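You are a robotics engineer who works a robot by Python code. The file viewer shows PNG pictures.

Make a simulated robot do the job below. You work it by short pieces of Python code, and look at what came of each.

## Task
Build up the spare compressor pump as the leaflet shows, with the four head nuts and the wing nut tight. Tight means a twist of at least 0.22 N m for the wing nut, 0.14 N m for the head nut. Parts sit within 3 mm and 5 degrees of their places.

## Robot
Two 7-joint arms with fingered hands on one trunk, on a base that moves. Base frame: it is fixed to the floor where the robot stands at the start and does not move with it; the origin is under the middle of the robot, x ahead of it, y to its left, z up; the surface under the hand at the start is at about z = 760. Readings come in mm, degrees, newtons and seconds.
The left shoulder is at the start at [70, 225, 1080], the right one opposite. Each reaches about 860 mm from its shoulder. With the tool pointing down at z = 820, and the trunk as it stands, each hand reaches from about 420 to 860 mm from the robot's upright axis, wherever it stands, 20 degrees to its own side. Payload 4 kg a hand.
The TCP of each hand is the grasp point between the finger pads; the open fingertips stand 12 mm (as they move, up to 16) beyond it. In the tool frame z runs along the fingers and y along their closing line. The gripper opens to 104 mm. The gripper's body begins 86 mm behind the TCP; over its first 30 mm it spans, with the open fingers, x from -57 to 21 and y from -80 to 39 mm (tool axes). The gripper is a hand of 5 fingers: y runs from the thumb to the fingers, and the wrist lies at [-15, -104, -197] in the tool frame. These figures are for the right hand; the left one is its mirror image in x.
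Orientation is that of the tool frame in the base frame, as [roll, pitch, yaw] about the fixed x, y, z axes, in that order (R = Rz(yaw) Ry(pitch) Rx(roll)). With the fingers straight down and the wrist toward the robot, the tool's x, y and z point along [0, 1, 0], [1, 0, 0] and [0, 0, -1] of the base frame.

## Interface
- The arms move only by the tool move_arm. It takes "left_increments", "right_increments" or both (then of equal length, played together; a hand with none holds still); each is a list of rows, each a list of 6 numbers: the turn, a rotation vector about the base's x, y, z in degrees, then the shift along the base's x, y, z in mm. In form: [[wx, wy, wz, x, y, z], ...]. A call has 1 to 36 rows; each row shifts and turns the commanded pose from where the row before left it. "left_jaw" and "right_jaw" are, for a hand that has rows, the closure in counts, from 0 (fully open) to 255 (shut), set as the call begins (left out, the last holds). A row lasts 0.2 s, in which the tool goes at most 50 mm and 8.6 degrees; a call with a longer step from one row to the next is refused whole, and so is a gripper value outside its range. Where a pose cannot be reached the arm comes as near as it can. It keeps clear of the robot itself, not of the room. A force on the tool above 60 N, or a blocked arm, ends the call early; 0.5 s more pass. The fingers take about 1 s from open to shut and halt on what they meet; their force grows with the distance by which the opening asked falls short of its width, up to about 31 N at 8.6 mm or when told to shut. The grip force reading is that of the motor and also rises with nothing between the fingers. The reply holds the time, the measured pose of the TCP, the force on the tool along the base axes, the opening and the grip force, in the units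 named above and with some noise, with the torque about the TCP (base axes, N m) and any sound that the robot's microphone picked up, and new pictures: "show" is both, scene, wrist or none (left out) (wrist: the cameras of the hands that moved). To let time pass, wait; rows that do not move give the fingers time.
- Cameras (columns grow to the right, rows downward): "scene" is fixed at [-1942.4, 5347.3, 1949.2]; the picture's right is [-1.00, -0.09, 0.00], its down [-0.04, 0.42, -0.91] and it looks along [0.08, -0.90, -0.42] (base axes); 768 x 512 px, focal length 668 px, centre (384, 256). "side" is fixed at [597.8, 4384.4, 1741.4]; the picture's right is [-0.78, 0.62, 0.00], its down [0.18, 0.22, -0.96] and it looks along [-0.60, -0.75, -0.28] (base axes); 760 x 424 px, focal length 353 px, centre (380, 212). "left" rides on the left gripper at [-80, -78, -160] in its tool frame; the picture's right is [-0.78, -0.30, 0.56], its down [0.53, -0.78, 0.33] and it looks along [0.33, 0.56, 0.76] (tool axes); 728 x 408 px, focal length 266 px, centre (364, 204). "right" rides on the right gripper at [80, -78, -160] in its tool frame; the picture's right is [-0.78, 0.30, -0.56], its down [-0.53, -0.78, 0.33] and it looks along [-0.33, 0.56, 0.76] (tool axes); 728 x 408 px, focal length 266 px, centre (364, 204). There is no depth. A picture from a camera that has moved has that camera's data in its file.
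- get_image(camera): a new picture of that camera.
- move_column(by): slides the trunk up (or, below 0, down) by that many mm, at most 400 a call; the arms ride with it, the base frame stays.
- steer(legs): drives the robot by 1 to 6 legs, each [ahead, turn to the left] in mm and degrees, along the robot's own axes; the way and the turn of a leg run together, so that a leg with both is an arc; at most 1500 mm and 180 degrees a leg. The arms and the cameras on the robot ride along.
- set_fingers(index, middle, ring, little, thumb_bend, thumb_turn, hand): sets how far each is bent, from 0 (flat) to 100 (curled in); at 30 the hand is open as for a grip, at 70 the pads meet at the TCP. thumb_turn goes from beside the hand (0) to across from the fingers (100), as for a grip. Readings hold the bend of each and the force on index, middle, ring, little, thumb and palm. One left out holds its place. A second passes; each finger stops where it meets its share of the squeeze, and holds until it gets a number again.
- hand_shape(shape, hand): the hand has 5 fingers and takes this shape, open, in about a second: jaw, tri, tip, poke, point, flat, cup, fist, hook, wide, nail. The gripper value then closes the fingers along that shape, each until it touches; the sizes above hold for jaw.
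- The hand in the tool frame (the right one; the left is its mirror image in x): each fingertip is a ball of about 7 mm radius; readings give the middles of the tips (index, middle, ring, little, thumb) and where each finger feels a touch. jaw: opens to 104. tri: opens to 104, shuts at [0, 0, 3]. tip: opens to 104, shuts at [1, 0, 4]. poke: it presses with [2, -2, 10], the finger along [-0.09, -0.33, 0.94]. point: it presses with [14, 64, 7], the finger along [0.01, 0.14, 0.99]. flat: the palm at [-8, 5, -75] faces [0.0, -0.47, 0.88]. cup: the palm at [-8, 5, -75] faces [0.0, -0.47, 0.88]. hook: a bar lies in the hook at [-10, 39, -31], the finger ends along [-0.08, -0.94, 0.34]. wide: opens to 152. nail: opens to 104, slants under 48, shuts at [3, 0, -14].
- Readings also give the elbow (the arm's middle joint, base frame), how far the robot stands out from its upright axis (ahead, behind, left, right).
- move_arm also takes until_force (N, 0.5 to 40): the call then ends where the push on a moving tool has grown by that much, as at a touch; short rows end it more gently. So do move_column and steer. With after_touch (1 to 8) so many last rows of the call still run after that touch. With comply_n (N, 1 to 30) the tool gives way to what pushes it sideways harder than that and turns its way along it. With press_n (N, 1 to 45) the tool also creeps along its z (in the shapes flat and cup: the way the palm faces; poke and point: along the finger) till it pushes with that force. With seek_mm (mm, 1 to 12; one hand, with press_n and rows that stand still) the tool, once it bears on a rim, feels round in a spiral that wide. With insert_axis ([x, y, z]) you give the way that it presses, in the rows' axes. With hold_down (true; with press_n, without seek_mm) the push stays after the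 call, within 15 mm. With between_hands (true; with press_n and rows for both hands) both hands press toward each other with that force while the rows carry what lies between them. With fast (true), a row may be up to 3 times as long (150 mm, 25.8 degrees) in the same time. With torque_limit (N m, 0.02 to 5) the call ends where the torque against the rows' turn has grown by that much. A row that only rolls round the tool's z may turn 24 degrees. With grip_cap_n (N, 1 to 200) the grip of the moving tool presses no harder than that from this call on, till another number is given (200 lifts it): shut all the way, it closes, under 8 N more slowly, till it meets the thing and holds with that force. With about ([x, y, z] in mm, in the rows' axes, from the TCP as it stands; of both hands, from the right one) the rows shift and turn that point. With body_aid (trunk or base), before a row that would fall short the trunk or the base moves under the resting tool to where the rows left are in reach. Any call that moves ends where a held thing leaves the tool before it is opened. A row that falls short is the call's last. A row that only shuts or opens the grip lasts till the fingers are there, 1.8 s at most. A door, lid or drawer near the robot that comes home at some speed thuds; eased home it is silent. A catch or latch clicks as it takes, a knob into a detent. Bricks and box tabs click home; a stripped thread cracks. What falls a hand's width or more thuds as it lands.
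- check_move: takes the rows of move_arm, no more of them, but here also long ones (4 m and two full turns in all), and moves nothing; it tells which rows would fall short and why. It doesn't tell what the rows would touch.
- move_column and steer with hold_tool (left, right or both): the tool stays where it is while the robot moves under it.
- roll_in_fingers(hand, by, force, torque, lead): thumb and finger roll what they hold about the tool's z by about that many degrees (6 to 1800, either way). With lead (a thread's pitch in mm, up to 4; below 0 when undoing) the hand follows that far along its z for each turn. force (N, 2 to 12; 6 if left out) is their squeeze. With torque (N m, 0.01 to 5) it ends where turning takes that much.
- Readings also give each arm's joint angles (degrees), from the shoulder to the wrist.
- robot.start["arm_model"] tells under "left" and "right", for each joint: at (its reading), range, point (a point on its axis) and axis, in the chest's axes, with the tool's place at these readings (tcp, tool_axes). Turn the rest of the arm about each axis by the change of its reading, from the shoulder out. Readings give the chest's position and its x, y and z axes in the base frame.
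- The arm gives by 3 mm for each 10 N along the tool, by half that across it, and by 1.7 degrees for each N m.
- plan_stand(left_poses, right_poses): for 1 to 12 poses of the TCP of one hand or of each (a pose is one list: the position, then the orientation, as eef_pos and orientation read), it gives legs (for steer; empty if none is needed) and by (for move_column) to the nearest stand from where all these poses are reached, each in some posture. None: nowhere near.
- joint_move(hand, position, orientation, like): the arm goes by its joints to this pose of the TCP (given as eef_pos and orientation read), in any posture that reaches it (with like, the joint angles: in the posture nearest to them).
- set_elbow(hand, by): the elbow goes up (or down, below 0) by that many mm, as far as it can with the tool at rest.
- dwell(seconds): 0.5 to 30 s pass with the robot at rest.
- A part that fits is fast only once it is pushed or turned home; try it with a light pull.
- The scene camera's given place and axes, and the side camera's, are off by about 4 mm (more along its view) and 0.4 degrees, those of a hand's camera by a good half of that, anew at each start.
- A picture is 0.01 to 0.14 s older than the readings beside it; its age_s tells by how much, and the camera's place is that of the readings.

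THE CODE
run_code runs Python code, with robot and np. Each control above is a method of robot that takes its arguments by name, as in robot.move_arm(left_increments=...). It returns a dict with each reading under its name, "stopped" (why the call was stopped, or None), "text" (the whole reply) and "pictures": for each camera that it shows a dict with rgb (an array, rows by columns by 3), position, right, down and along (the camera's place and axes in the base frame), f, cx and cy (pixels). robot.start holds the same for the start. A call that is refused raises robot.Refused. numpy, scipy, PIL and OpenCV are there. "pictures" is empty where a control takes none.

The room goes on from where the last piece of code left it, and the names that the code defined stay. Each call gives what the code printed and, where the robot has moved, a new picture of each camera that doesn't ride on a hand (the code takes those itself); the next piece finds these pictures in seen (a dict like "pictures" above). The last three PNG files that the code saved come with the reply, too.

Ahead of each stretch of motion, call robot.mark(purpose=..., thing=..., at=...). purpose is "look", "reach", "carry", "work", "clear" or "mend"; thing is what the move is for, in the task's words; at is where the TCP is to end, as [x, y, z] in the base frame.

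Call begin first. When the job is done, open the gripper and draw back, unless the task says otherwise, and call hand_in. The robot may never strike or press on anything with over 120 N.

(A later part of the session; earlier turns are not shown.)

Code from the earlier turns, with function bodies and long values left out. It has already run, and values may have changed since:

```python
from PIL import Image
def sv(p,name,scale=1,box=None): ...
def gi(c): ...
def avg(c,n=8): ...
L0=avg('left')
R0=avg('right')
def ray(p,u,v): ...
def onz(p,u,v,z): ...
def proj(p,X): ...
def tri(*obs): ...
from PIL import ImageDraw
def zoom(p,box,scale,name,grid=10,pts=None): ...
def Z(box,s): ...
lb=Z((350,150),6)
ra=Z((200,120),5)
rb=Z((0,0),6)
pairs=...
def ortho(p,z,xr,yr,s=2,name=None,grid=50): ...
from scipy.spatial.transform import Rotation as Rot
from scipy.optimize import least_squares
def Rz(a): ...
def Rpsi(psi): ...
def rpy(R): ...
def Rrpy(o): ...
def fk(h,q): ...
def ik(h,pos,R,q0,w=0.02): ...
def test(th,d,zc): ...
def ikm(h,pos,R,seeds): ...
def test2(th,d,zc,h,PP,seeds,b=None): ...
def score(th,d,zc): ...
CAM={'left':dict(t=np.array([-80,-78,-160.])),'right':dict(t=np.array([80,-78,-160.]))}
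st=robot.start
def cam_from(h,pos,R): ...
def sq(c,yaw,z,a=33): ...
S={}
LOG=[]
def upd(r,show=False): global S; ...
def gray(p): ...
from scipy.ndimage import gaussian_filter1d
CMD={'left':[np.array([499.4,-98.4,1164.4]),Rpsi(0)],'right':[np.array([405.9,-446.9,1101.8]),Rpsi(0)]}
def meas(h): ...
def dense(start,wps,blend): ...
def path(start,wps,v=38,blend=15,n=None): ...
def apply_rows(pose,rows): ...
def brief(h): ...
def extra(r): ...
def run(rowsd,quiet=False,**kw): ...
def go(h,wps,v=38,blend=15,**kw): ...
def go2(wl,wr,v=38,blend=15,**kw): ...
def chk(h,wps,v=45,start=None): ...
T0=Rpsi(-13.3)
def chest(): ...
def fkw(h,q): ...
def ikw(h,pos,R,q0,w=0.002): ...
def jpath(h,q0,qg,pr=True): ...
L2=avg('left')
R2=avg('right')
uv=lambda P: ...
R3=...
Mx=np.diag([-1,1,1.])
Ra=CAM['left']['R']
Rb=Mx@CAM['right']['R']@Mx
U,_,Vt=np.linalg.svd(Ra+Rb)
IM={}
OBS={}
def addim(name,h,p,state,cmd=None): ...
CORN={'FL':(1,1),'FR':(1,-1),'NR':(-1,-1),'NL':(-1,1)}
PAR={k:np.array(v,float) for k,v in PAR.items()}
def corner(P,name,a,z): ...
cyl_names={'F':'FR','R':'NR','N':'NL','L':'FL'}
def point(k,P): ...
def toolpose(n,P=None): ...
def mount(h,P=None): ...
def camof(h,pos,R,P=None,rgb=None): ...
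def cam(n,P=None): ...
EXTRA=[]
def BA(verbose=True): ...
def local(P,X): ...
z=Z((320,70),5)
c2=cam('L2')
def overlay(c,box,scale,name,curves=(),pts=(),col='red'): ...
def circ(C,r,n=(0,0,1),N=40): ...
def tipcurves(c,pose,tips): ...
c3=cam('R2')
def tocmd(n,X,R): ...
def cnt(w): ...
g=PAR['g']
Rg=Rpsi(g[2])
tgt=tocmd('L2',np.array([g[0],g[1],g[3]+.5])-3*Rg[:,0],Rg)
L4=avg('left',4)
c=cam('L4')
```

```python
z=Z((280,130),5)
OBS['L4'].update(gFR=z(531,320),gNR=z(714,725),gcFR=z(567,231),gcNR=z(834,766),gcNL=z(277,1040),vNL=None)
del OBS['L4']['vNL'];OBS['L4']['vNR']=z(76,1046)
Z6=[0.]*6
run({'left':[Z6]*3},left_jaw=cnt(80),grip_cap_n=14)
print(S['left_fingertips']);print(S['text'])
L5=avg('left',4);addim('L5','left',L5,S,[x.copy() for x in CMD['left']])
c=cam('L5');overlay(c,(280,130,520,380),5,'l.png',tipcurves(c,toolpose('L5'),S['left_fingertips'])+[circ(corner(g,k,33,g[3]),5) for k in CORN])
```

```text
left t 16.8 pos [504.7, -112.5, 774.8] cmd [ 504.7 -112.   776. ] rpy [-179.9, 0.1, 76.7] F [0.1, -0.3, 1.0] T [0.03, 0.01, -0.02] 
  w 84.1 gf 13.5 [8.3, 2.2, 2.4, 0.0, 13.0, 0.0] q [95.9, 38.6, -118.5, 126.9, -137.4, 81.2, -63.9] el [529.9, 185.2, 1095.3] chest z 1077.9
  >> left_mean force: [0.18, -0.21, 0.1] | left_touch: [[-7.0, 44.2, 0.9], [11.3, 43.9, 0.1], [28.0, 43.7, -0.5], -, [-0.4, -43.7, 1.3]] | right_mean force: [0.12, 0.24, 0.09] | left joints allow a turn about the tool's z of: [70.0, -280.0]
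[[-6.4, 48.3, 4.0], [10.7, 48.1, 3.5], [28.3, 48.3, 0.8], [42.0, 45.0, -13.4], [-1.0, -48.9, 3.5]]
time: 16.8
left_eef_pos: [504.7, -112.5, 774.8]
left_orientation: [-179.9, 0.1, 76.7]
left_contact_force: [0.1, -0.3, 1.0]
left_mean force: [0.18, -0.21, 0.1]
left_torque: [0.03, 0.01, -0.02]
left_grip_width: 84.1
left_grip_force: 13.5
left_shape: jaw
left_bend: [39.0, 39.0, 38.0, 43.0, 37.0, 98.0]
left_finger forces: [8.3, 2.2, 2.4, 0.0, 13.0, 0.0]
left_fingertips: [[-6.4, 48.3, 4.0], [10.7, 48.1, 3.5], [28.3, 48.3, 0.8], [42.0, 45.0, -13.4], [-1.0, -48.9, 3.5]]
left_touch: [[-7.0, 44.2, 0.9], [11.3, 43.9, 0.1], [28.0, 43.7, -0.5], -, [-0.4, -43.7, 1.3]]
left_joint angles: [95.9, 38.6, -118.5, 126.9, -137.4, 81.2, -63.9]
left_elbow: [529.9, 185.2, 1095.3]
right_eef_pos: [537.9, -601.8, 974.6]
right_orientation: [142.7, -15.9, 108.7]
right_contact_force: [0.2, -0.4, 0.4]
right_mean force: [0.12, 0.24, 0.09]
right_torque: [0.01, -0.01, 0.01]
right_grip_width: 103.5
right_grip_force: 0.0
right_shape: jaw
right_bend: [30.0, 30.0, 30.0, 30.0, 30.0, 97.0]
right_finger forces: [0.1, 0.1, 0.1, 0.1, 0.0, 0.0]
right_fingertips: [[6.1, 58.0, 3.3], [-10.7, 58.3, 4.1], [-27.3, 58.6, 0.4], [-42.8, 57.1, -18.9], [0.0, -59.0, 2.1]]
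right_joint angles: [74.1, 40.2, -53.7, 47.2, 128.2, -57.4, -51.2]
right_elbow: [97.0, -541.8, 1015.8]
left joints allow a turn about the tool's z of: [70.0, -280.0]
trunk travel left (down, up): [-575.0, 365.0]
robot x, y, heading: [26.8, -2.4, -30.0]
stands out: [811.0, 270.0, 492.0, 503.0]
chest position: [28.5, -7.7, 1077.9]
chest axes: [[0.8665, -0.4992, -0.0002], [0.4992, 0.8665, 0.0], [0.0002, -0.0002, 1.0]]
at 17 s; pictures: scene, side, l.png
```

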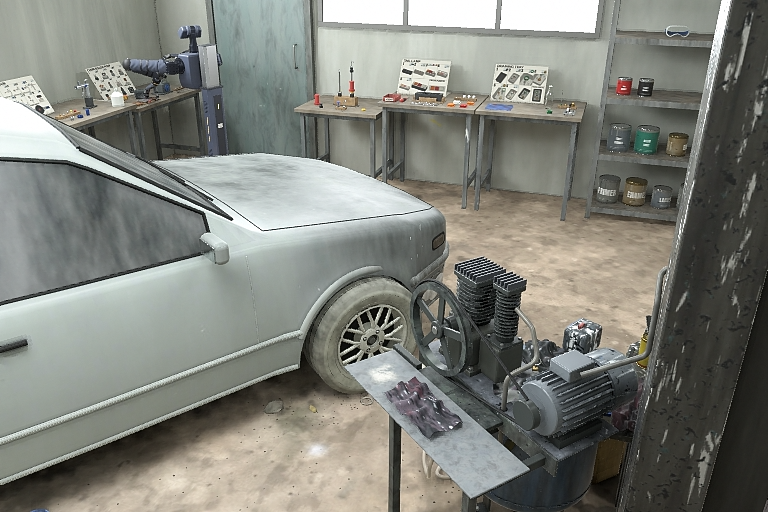

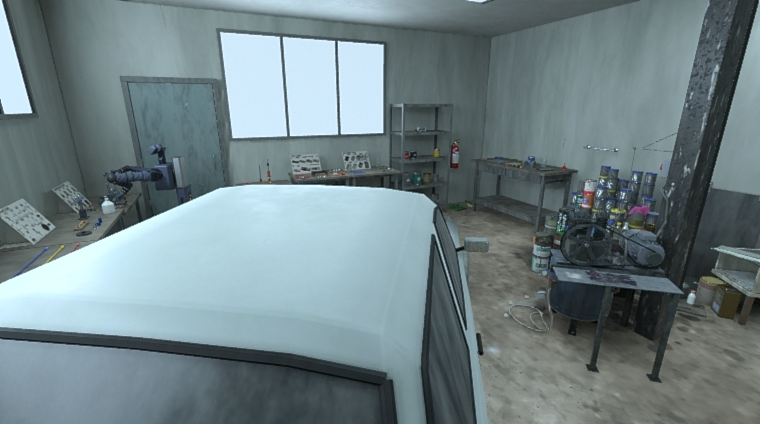

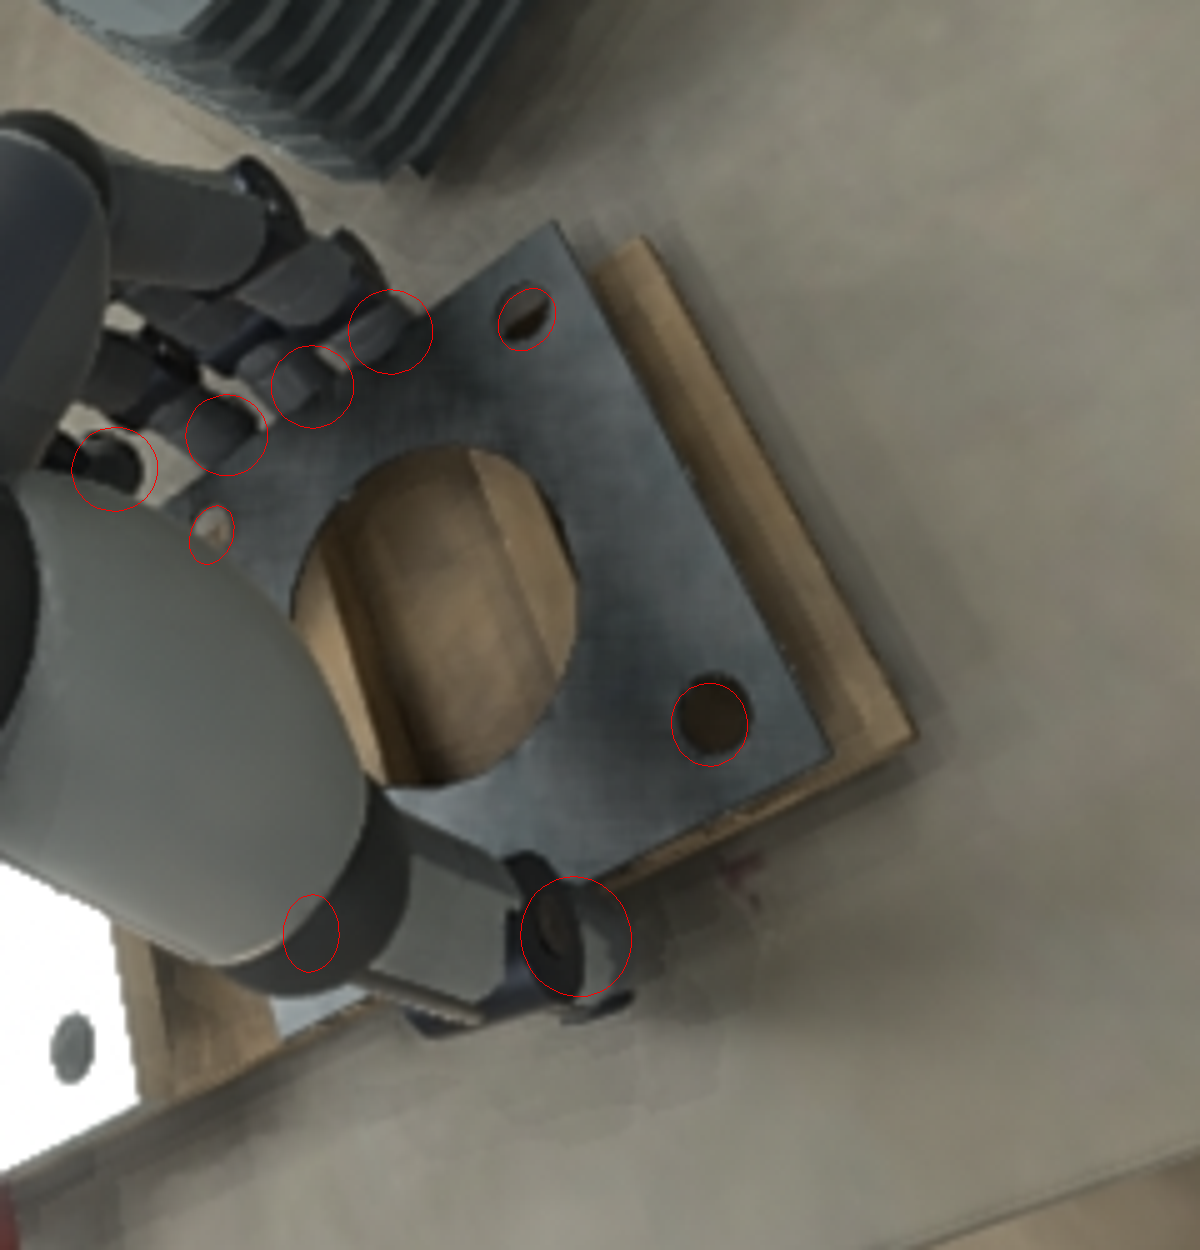

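```python
P=PAR['pump'];Rp_=Rpsi(P[2])
hov=np.array([P[0],P[1],997])-2.5*Rp_[:,0]
robot.mark(purpose='carry',thing='base gasket',at=[float(hov[0]),float(hov[1]),930.])
go('left',[([505,-112,880],None),([515,-210,1000],Rp_),(hov,Rp_)],v=36,blend=25)
def shot(nl=None,nr=None,n=6):
    if nl: addim(nl,'left',avg('left',n),S,[x.copy() for x in CMD['left']])
    if nr: addim(nr,'right',avg('right',n),S,[x.copy() for x in CMD['right']])
shot('L6','R6')
def pumpcurves(P=None):
    P=PAR['pump'] if P is None else P;out=[]
    for k in CORN:
        out+= [circ(corner(P,k,33,P[4]),4),circ(corner(P,k,33,P[3]),4)]
    out.append(np.array([corner(P,k,P[5],P[3]) for k in list(CORN)+['FL']]))
    return out
overlay(cam('L6'),(280,130,560,408),5,'l.png',pumpcurves())
overlay(cam('R6'),(0,30,260,330),5,'r.png',pumpcurves())
print(S['left_touch'])
```

```text
left t 20.3 pos [543.2, -413.9, 995.4] cmd [ 544.2 -413.1  997. ] rpy [-179.9, 0.4, 76.0] F [-0.7, 0.5, -1.1] T [0.0, -0.07, -0.03] 
  w 83.0 gf 9.8 [6.3, 1.4, 1.8, 0.1, 9.6, 0.0] q [105.8, -8.7, -93.8, 52.8, -109.7, 86.1, -102.3] el [438.4, -61.1, 1165.0] chest z 1076.2
  >> left_touch: [[-6.2, 43.6, -1.1], [10.5, 43.5, -0.5], [26.8, 44.1, -0.2], -, [-0.4, -44.6, 1.6]] | left joints allow a turn about the tool's z of: [60.0, -20.0]
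[[-6.2, 43.6, -1.1], [10.5, 43.5, -0.5], [26.8, 44.1, -0.2], None, [-0.4, -44.6, 1.6]]
at 20 s; pictures: scene, side, l.png, r.png
```

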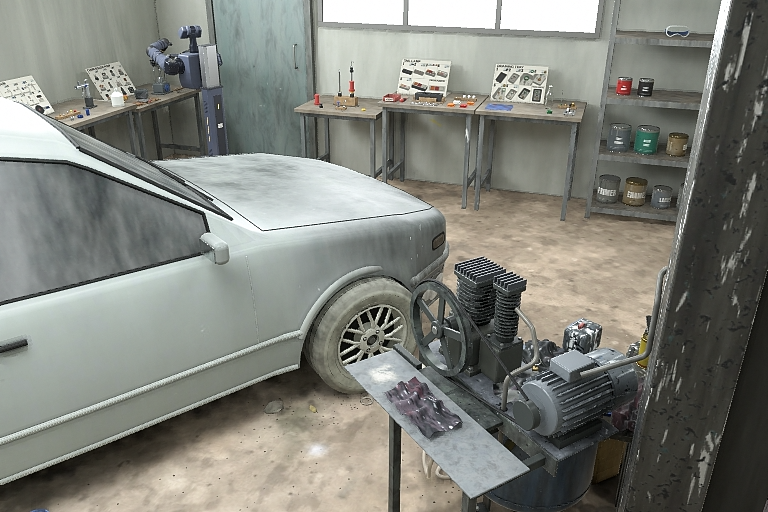

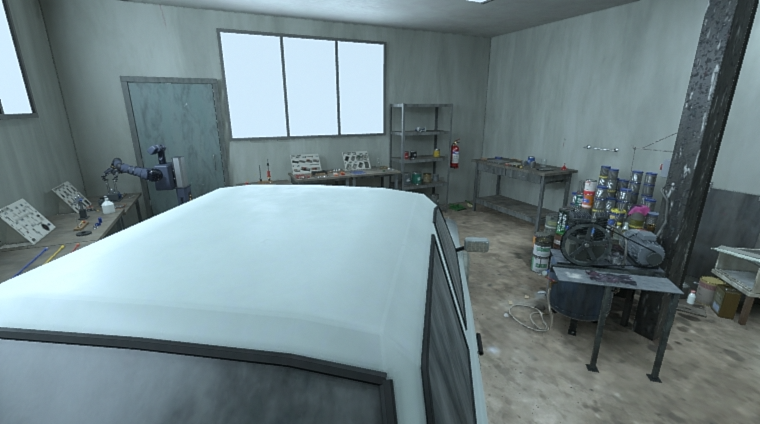

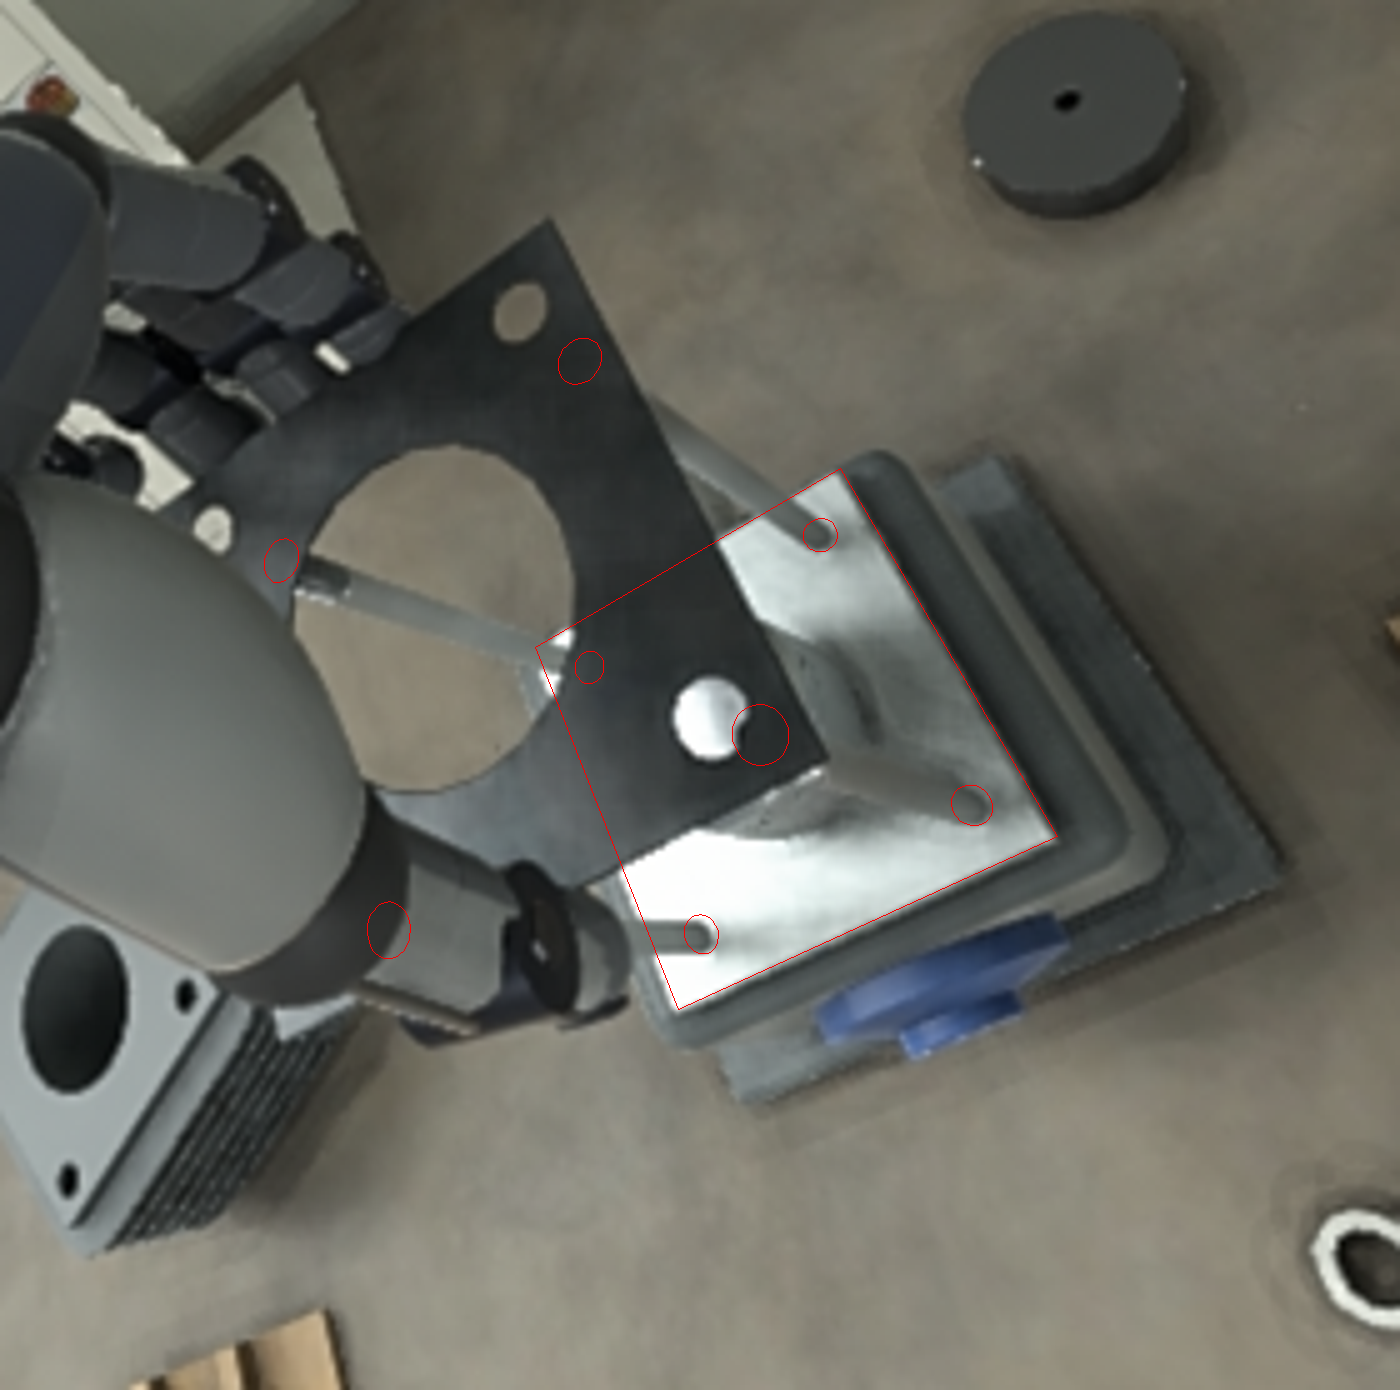

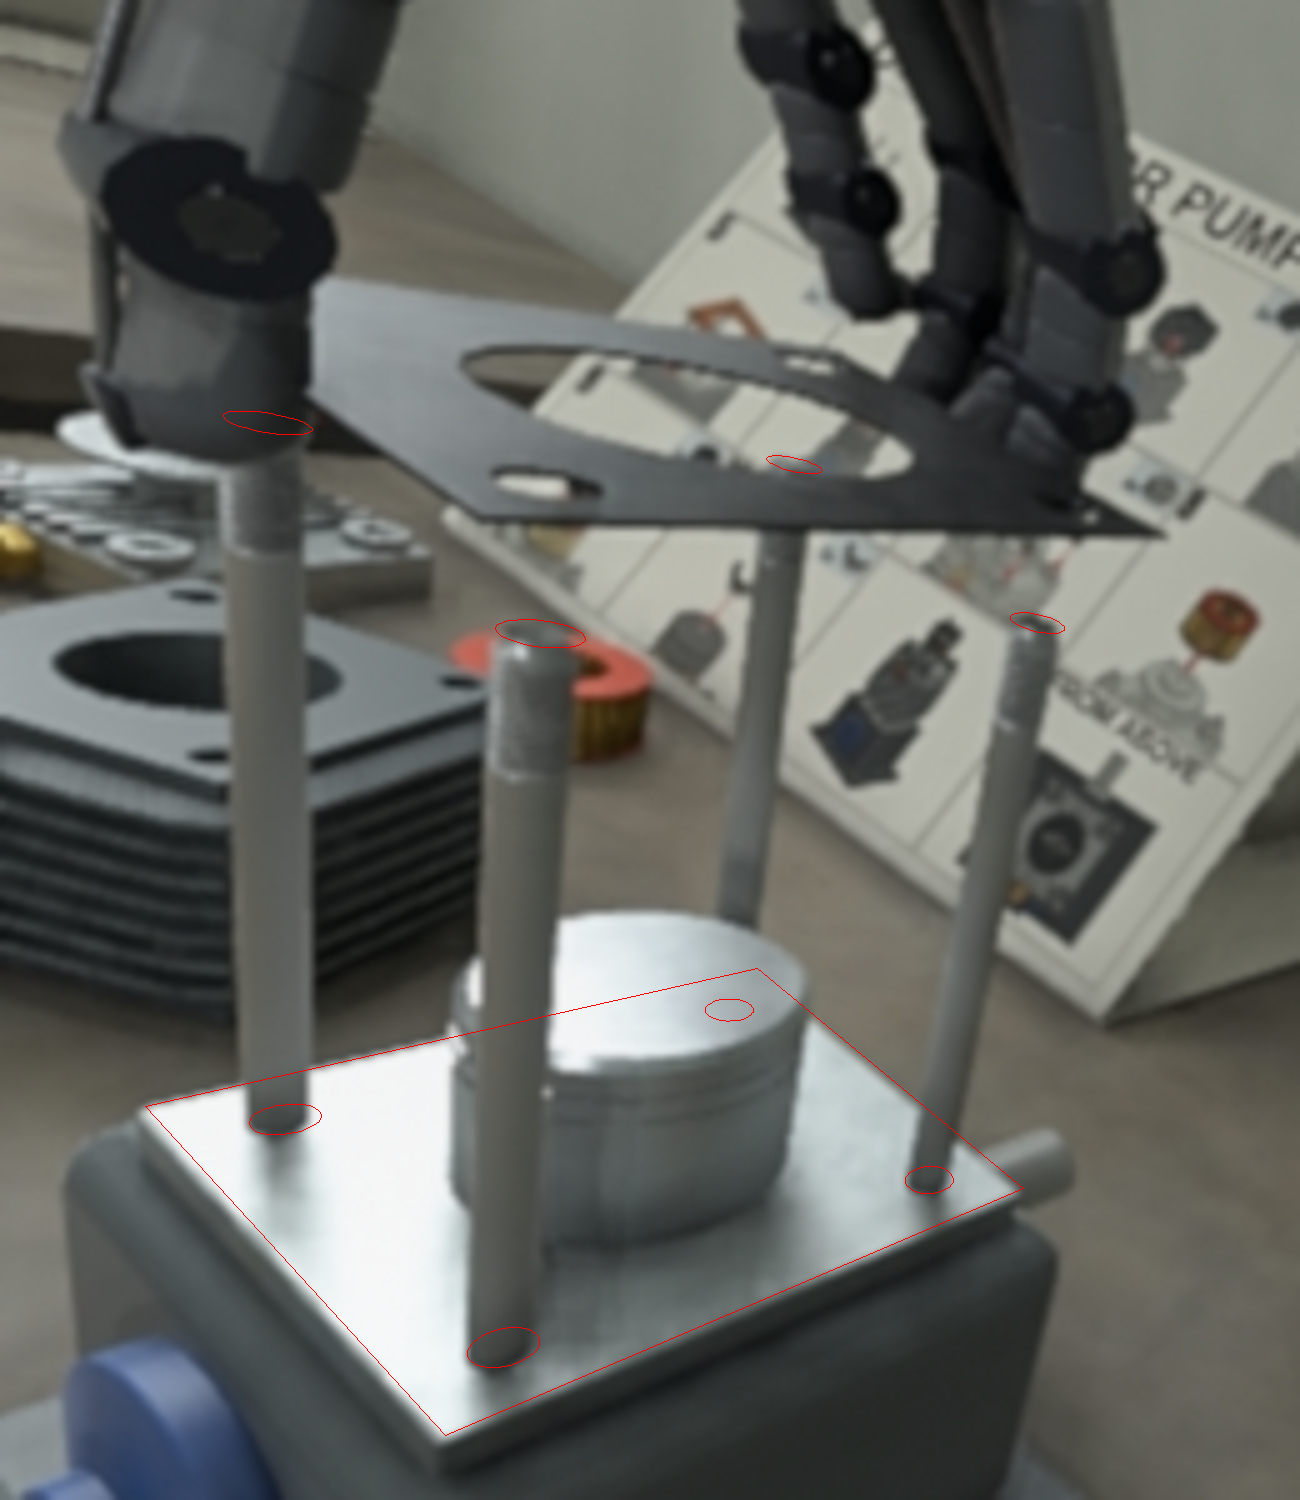

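```python
z=Z((280,130),5)
OBS['L6'].update(deckFR=z(842,469),deckNR=z(1056,836),deckNL=z(678,1010),studFRbase=z(818,534),studNRbase=z(971,805),studNLbase=z(697,936),cover=z(1067,100),cR=z(185,996),cN=z(68,1181))
zr=Z((0,30),5)
OBS['R6'].update(studNRtop=zr(536,635),studFRtop=zr(1034,626),deckNL=zr(139,1114),deckNR=zr(442,1446),deckFR=zr(1019,1194),studNLbase=zr(278,1123),studNRbase=zr(497,1353),studFRbase=zr(928,1186),cL=zr(195,594),cF=zr(460,681),cR=zr(210,755))
del IM['L5']
from scipy.ndimage import map_coordinates
def edge_meas(c,X,T,rng=2.0,thr=4.):
    u=proj(c,X);t=proj(c,X+T*.05)-u;t/=np.linalg.norm(t,axis=1)[:,None]+1e-12;n=np.stack([-t[:,1],t[:,0]],1)
    s=np.arange(-rng-1,rng+1.01,.125);im=c['rgb'].astype(float)
    def samp(off):
        q=u[:,None]+s[None,:,None]*n[:,None]+off*t[:,None]-.5
        return np.stack([map_coordinates(im[...,k],[q[...,1],q[...,0]],order=1,mode='nearest') for k in range(3)],-1)
    a,b,d=samp(-.8),samp(0),samp(.8)
    g=np.linalg.norm(gaussian_filter1d((a+b+d)/3,4,axis=1,order=1),axis=2)*8/1.73
    gt=np.linalg.norm(gaussian_filter1d(d-a,4,axis=1),axis=2)/1.6/1.73
    g[:,:8]=0;g[:,-8:]=0
    i=g.argmax(1);ar=np.arange(len(i));gm=g[ar,i]
    ok=(gm>thr)&(i>8)&(i<len(s)-9)&(gt[ar,i]<.4*gm)&(u[:,0]>2)&(u[:,0]<726)&(u[:,1]>2)&(u[:,1]<406)
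    return u+s[i][:,None]*n,n,ok
def seg(a,b,n,t0=.03,t1=.97):
    a=np.array(a,float);b=np.array(b,float);t=np.linspace(t0,t1,n)[:,None];return a+(b-a)*t,np.tile((b-a)/np.linalg.norm(b-a),(n,1))
def ring(C,r,n,a0=0,a1=360):
    t=np.radians(np.linspace(a0,a1,n,endpoint=(a1-a0<360)));return np.array(C)+r*np.stack([np.cos(t),np.sin(t),0*t],1),np.stack([-np.sin(t),np.cos(t),0*t],1)
def cat(L): return np.vstack([l[0] for l in L]),np.vstack([l[1] for l in L])
def cylsil(c,a,b,r,n):
    X,T=seg(a,b,n,0,1);v=X-c['position'];w=np.cross(T,v);w/=np.linalg.norm(w,axis=1)[:,None]
    return np.vstack([X+r*w,X-r*w]),np.vstack([T,T])
def pump_edges(c,P,zlo=None,deck=True,r=4.,n=14,zhi=None):
    L=[cylsil(c,corner(P,k,33,(zlo or P[3])+4),corner(P,k,33,zhi or P[4]-3),r,n) for k in CORN]
    if deck:
        ks=list(CORN)+['FL'];L+=[seg(corner(P,a,P[5],P[3]),corner(P,b,P[5],P[3]),12) for a,b in zip(ks,ks[1:])]
    return cat(L)
def add_edges(n,fun,rng=1.5,sig=.6,mask=None,thr=4.):
    c=cam(n);X,T=fun(c,PAR);m,nn,ok=edge_meas(c,X,T,rng,thr)
    if mask is not None: ok&=mask(m)
    return (lambda P,C:(((proj(C[n],fun(C[n],P)[0])-m)*nn).sum(1)/sig)[ok]),m[ok]
def show_edges(n,box,scale,name,ms,curves=()):
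    overlay(cam(n),box,scale,name,curves);im=Image.open(name);d=ImageDraw.Draw(im)
    for m in ms:
        for x,y in (m-box[:2])*scale: d.ellipse([x-1.5,y-1.5,x+1.5,y+1.5],fill='lime')
    im.save(name)
BA(False)
PAR['rs']=np.array([3.9]);pf=lambda c,P:pump_edges(c,P['pump'],r=P['rs'][0])
for it in range(2):
    E={n:add_edges(n,pf) for n in ('L0','R0','R2','R3','L6')}
    EXTRA[:]=[e[0] for e in E.values()];BA(it==1)
show_edges('L6',(280,130,560,408),5,'l.png',[E['L6'][1]],pumpcurves())
show_edges('R3',(0,80,260,330),5,'r.png',[E['R3'][1]],pumpcurves())
```

```text
a [32.99] +- [0.05]
pump [544.68, -410.16, -13.54, 855.29, 976.77, 44.85] +- [1.17, 1.41, 0.12, 1.41, 1.41, 0.06]
g [503.79, -109.58, -13.61, 776.3, 43.48] +- [1.35, 1.43, 0.16, 1.53, 0.16]
c [630.05, -179.08, 14.87, 832.89, 41.58] +- [1.28, 1.48, 0.18, 1.49, 0.2]
v [529.19, -4.73, -13.75, 783.03] +- [1.48, 1.56, 0.26, 1.69]
k [554.21, 99.44, -13.73, 777.59] +- [1.64, 1.72, 0.31, 1.85]
h [751.2, 23.12, 2.76, 786.4] +- [1.64, 1.8, 0.52, 1.8]
mleft [-1.14, -2.76, 0.22, 0.12, 0.26, 0.23] +- [1.33, 1.36, 1.44, 0.1, 0.09, 0.13]
mright [-0.55, 2.91, 5.23, 0.01, 0.08, 0.04] +- [1.32, 1.27, 1.45, 0.09, 0.08, 0.11]
zt [761.39] +- [1.72]
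im_L0 [-0.59, -0.37, -0.19, 0.01, -0.02, 0.04] +- [0.67, 0.66, 0.54, 0.09, 0.1, 0.08]
im_R0 [0.48, -0.28, -0.01, 0.01, 0.05, -0.01] +- [0.72, 0.62, 0.57, 0.08, 0.09, 0.07]
im_L2 [-0.22, -0.01, -0.13, 0.01, 0.03, -0.13] +- [0.58, 0.55, 0.46, 0.1, 0.11, 0.09]
im_R2 [-0.54, -0.23, 0.04, 0.0, 0.14, 0.02] +- [0.81, 0.73, 0.59, 0.09, 0.11, 0.09]
im_R3 [0.41, 0.75, -0.14, 0.04, -0.07, 0.0] +- [0.67, 0.62, 0.5, 0.08, 0.08, 0.07]
filt [755.9, -125.81, 790.74] +- [2.28, 1.85, 2.77]
speck [664.09, -6.44, 767.55] +- [1.61, 1.72, 99.0]
speckA [594.03, -277.17, 763.13] +- [1.34, 1.49, 99.0]
nut1 [468.36, -528.71, 775.18] +- [1.75, 1.65, 2.81]
nut2 [464.17, -563.8, 775.97] +- [1.78, 1.78, 2.9]
nut3 [456.34, -607.02, 774.55] +- [1.8, 1.96, 3.02]
cover [645.31, -583.99, 779.17] +- [1.63, 1.55, 1.87]
ring [404.47, -422.65, 768.67] +- [1.46, 1.44, 2.59]
speckB [567.86, -285.61, 765.03] +- [1.34, 1.49, 99.0]
im_L4 [0.26, 0.43, 0.34, -0.03, -0.03, -0.02] +- [0.6, 0.56, 0.54, 0.11, 0.12, 0.1]
im_L6 [-0.02, -0.32, -0.04, 0.08, 0.01, 0.04] +- [0.69, 0.59, 0.52, 0.1, 0.11, 0.09]
im_R6 [0.2, 0.07, 0.13, 0.05, -0.05, -0.05] +- [0.67, 0.63, 0.51, 0.08, 0.09, 0.08]
rs [3.7] +- [0.03]
L0 rms 0.47 {'studFLbase': [-1.0, 0.4], 'studNLbase': [-1.7, 0.3]}
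R0 rms 0.32 {'studFLbase': [-0.9, 0.3], 'studFRtop': [0.8, -0.4]}
L2 rms 0.38 {'gcFL': [-0.3, -0.9], 'ccN': [-1.0, 0.1]}
R2 rms 0.61 {'deckFR': [0.8, -0.1], 'studNRbase': [-0.7, 1.2]}
R3 rms 0.52 {'studFLtop': [-0.1, -0.8], 'deckNL': [-0.6, -0.5], 'cR': [0.8, -0.3]}
L4 rms 0.51 {}
L6 rms 0.47 {}
R6 rms 0.50 {}
at 20 s; pictures: l.png, r.png
```

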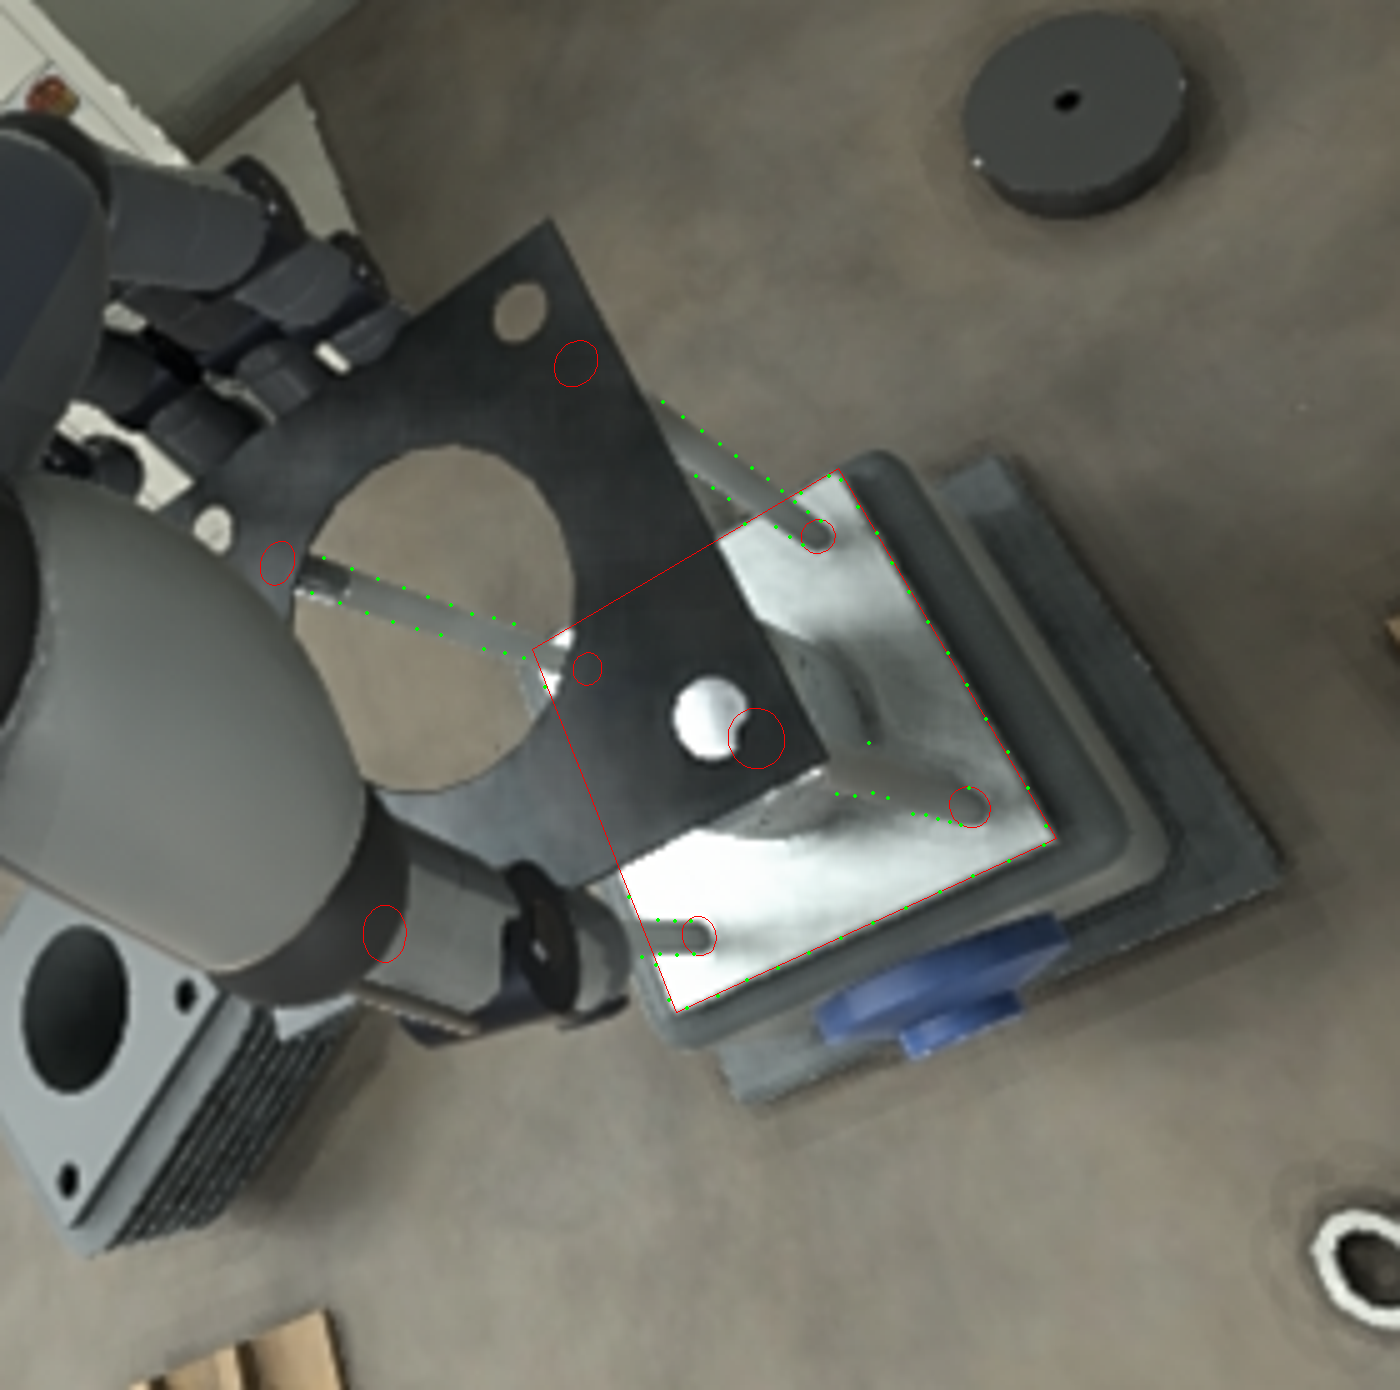

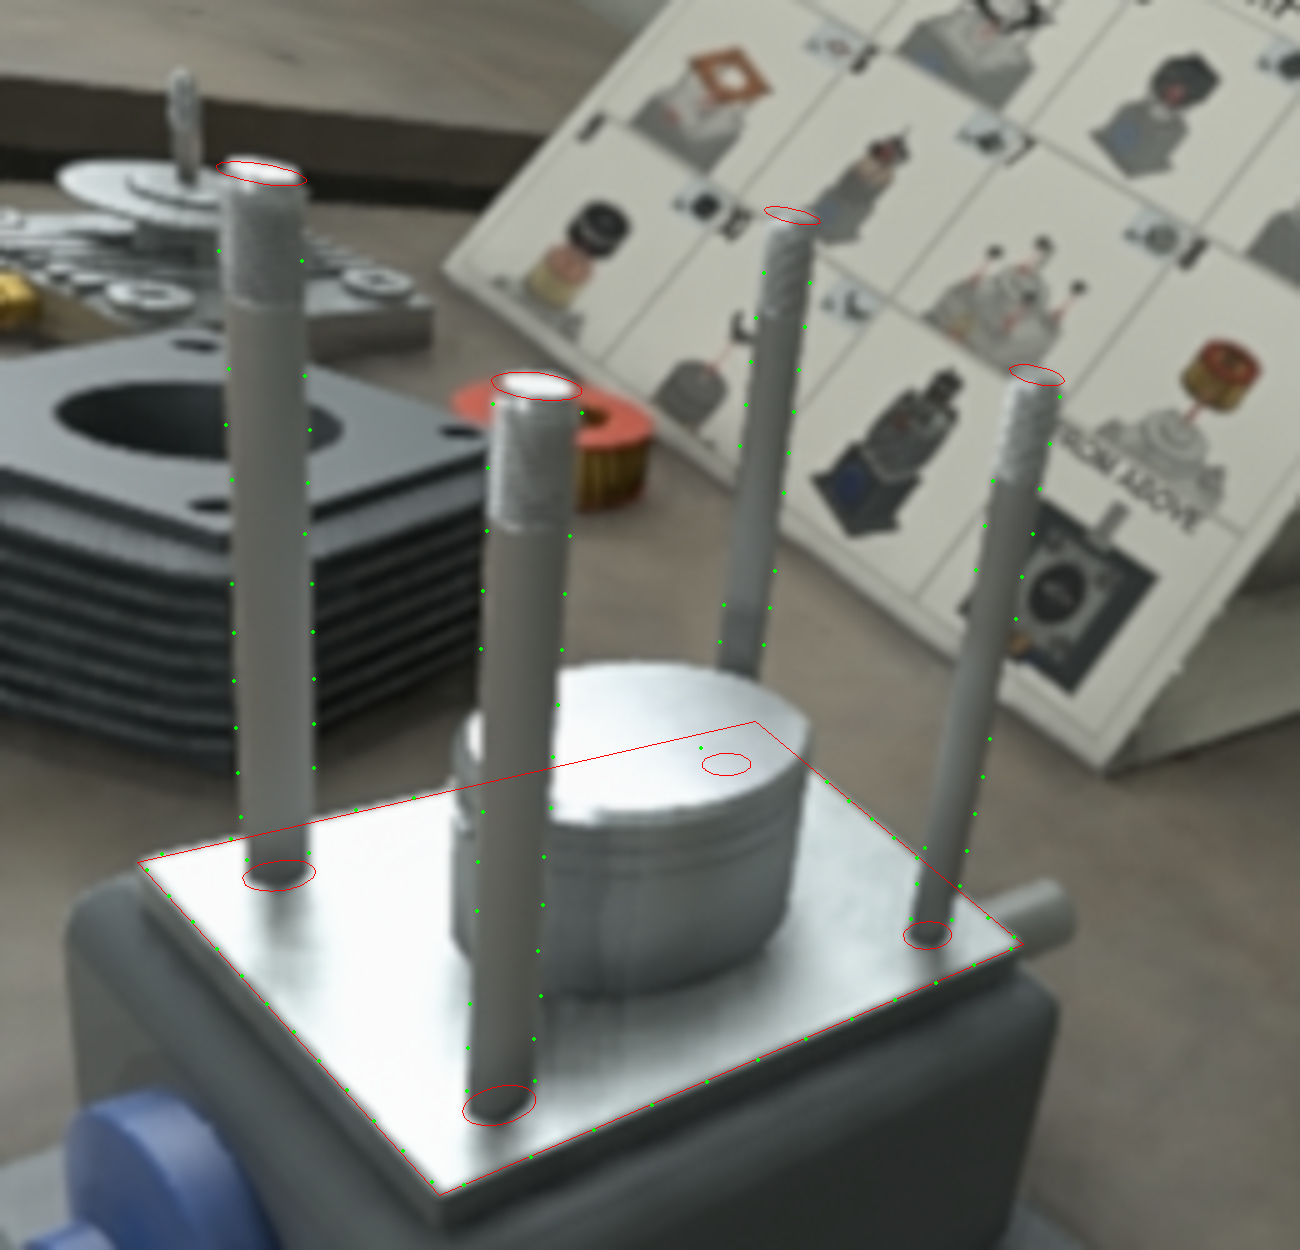

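```python
def poseR(p): return Rot.from_rotvec([p[3],p[4],0],degrees=True).as_matrix()@Rz(p[5])
def place(p,XT): R=poseR(p);return XT[0]@R.T+p[:3],XT[1]@R.T
def sqedges(a,z,n=14,b=None,t0=.03,t1=.97):
    b=b or a;cs=[(a,b,z),(a,-b,z),(-a,-b,z),(-a,b,z),(a,b,z)];return cat([seg(u,v,n,t0,t1) for u,v in zip(cs,cs[1:])])
def holes(r,z,n=12): return cat([ring([sx*33,sy*33,z],r,n) for sx,sy in CORN.values()])
def fit(imgs,P0,funs,pts={},priors={},rngs=(2.5,1.5,1.2),fixcam=False,sig=.5,verbose=True,thr=4.,masks={}):
    # funs: {img:[f(c,P)->(X,T)]}; pts: {img:[(g(P)->X,(u,v))]}
    P={k:np.array(v,float) for k,v in P0.items()}
    if not fixcam:
        for n in imgs: P['im_'+n]=IM[n]['d'].copy()
    keys=list(P);sz=np.cumsum([0]+[len(P[k]) for k in keys]);x=np.concatenate([P[k] for k in keys]);x00=x.copy()
    def un(x):
        Q=dict(PAR);Q.update({'im_'+n:IM[n]['d'] for n in imgs});Q.update({k:x[sz[i]:sz[i+1]] for i,k in enumerate(keys)});return Q
    M={}
    for rng in ([None] if pts else [])+list(rngs):
        Q=un(x);M={}
        if rng:
            for n in imgs:
                c=cam(n,Q)
                for j,fn in enumerate(funs.get(n,[])):
                    m,nn,ok=edge_meas(c,*fn(c,Q),rng,thr)
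                    if n in masks: ok&=masks[n](m)
                    M[n,j]=(m,nn,ok)
        def f(x):
            Q=un(x);r=[]
            for n in imgs:
                c=cam(n,Q)
                for j,fn in enumerate(funs.get(n,[])):
                    if (n,j) in M:
                        m,nn,ok=M[n,j];r.append((((proj(c,fn(c,Q)[0])-m)*nn).sum(1)/sig)[ok])
                for g_,uv_ in pts.get(n,[]): r.append((proj(c,g_(Q))-uv_)/.6)
                if not fixcam: r.append(Q['im_'+n]/[1,1,.7,.12,.12,.12])
            for k,(mu,sd) in priors.items(): r.append((Q[k]-mu)/sd)
            r.append((x-x00)/200)
            return np.concatenate(r)
        s=least_squares(f,x,loss='soft_l1',f_scale=1.);x=s.x
    Q=un(x);sd=np.sqrt(np.diag(np.linalg.inv(s.jac.T@s.jac)))
    if not fixcam:
        for n in imgs: IM[n]['d']=Q['im_'+n].copy()
    if verbose:
        for i,k in enumerate(keys): print(k,np.round(Q[k],2).tolist(),'+-',np.round(sd[sz[i]:sz[i+1]],2).tolist())
        print('med res px %.2f'%(np.median(abs(s.fun))*sig))
    ms={n:[M[k][0][M[k][2]] for k in M if k[0]==n] for n in imgs}
    return Q,ms
def dots(n,box,scale,name,ms,XTs=(),curves=()):
    show_edges(n,box,scale,name,ms,curves);im=Image.open(name);d=ImageDraw.Draw(im)
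    for XT in XTs:
        for x,y in (proj(cam(n),XT[0])-box[:2])*scale: d.rectangle([x-.6,y-.6,x+.6,y+.6],fill='red')
    im.save(name)
def part_err(p):
    P=PAR['pump'];d=Rz(-P[2])@(p[:3]-[P[0],P[1],P[4]])
    print('part vs stud tops (u,v,z)',np.round(d,2).tolist(),'tilt',np.round(Rz(-P[2])[:2,:2]@p[3:5],2).tolist(),'yaw',round(p[5]-P[2],2))
gfun=lambda c,Q:place(Q['o'],cat([sqedges(Q['s'][0],0),holes(Q['s'][1],0),ring([0,0,0],Q['s'][2],40)]))
pfun=lambda c,Q:pump_edges(c,Q['pump'],r=3.75)
lp=lambda X:(lambda Q:poseR(Q['o'])@np.array(X,float)+Q['o'][:3])
pts={'L6':[(lp([33,-33,0]),z(521,312)),(lp([-33,-33,0]),z(711,718)),(lp([43,-43,0]),z(549,217)),(lp([-43,-43,0]),z(829,760)),(lp([-43,43,0]),z(279,1040))],
     'R6':[(lp([-43,-43,0]),zr(480,519)),(lp([43,-43,0]),zr(1167,535)),(lp([-33,-33,0]),zr(547,484)),(lp([33,33,0]),zr(806,362))]}
Q,ms=fit(['L6','R6'],dict(o=[544,-410,996,0,0,-13],s=[43,5,25.2]),{'L6':[gfun,pfun],'R6':[gfun,pfun]},pts)
part_err(Q['o'])
dots('L6',(300,160,500,350),7,'l.png',ms['L6'],[gfun(None,Q)]);dots('R6',(0,70,250,180),6,'r.png',ms['R6'],[gfun(None,Q)])
p,R=toolpose('L6');print('in tool',R.T@(Q['o'][:3]-p),R.T@poseR(Q['o'])[:,2]*57.3)
```

```text
o [543.59, -412.16, 996.77, -1.47, -0.25, -13.46] +- [0.28, 0.28, 0.28, 0.13, 0.14, 0.12]
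s [43.94, 4.65, 24.8] +- [0.11, 0.07, 0.08]
im_L6 [0.14, -0.51, -0.8, 0.11, -0.03, 0.1] +- [0.21, 0.21, 0.36, 0.1, 0.08, 0.09]
im_R6 [0.75, 0.53, 0.28, -0.09, 0.05, 0.02] +- [0.27, 0.22, 0.45, 0.09, 0.08, 0.06]
med res px 0.22
part vs stud tops (u,v,z) [-0.59, -2.2, 20.0] tilt [-1.37, -0.59] yaw 0.07
in tool [ 2.4 -1.2 -1.2] [  1.1  -0.7 -57.3]
at 20 s; pictures: l.png, r.png
```

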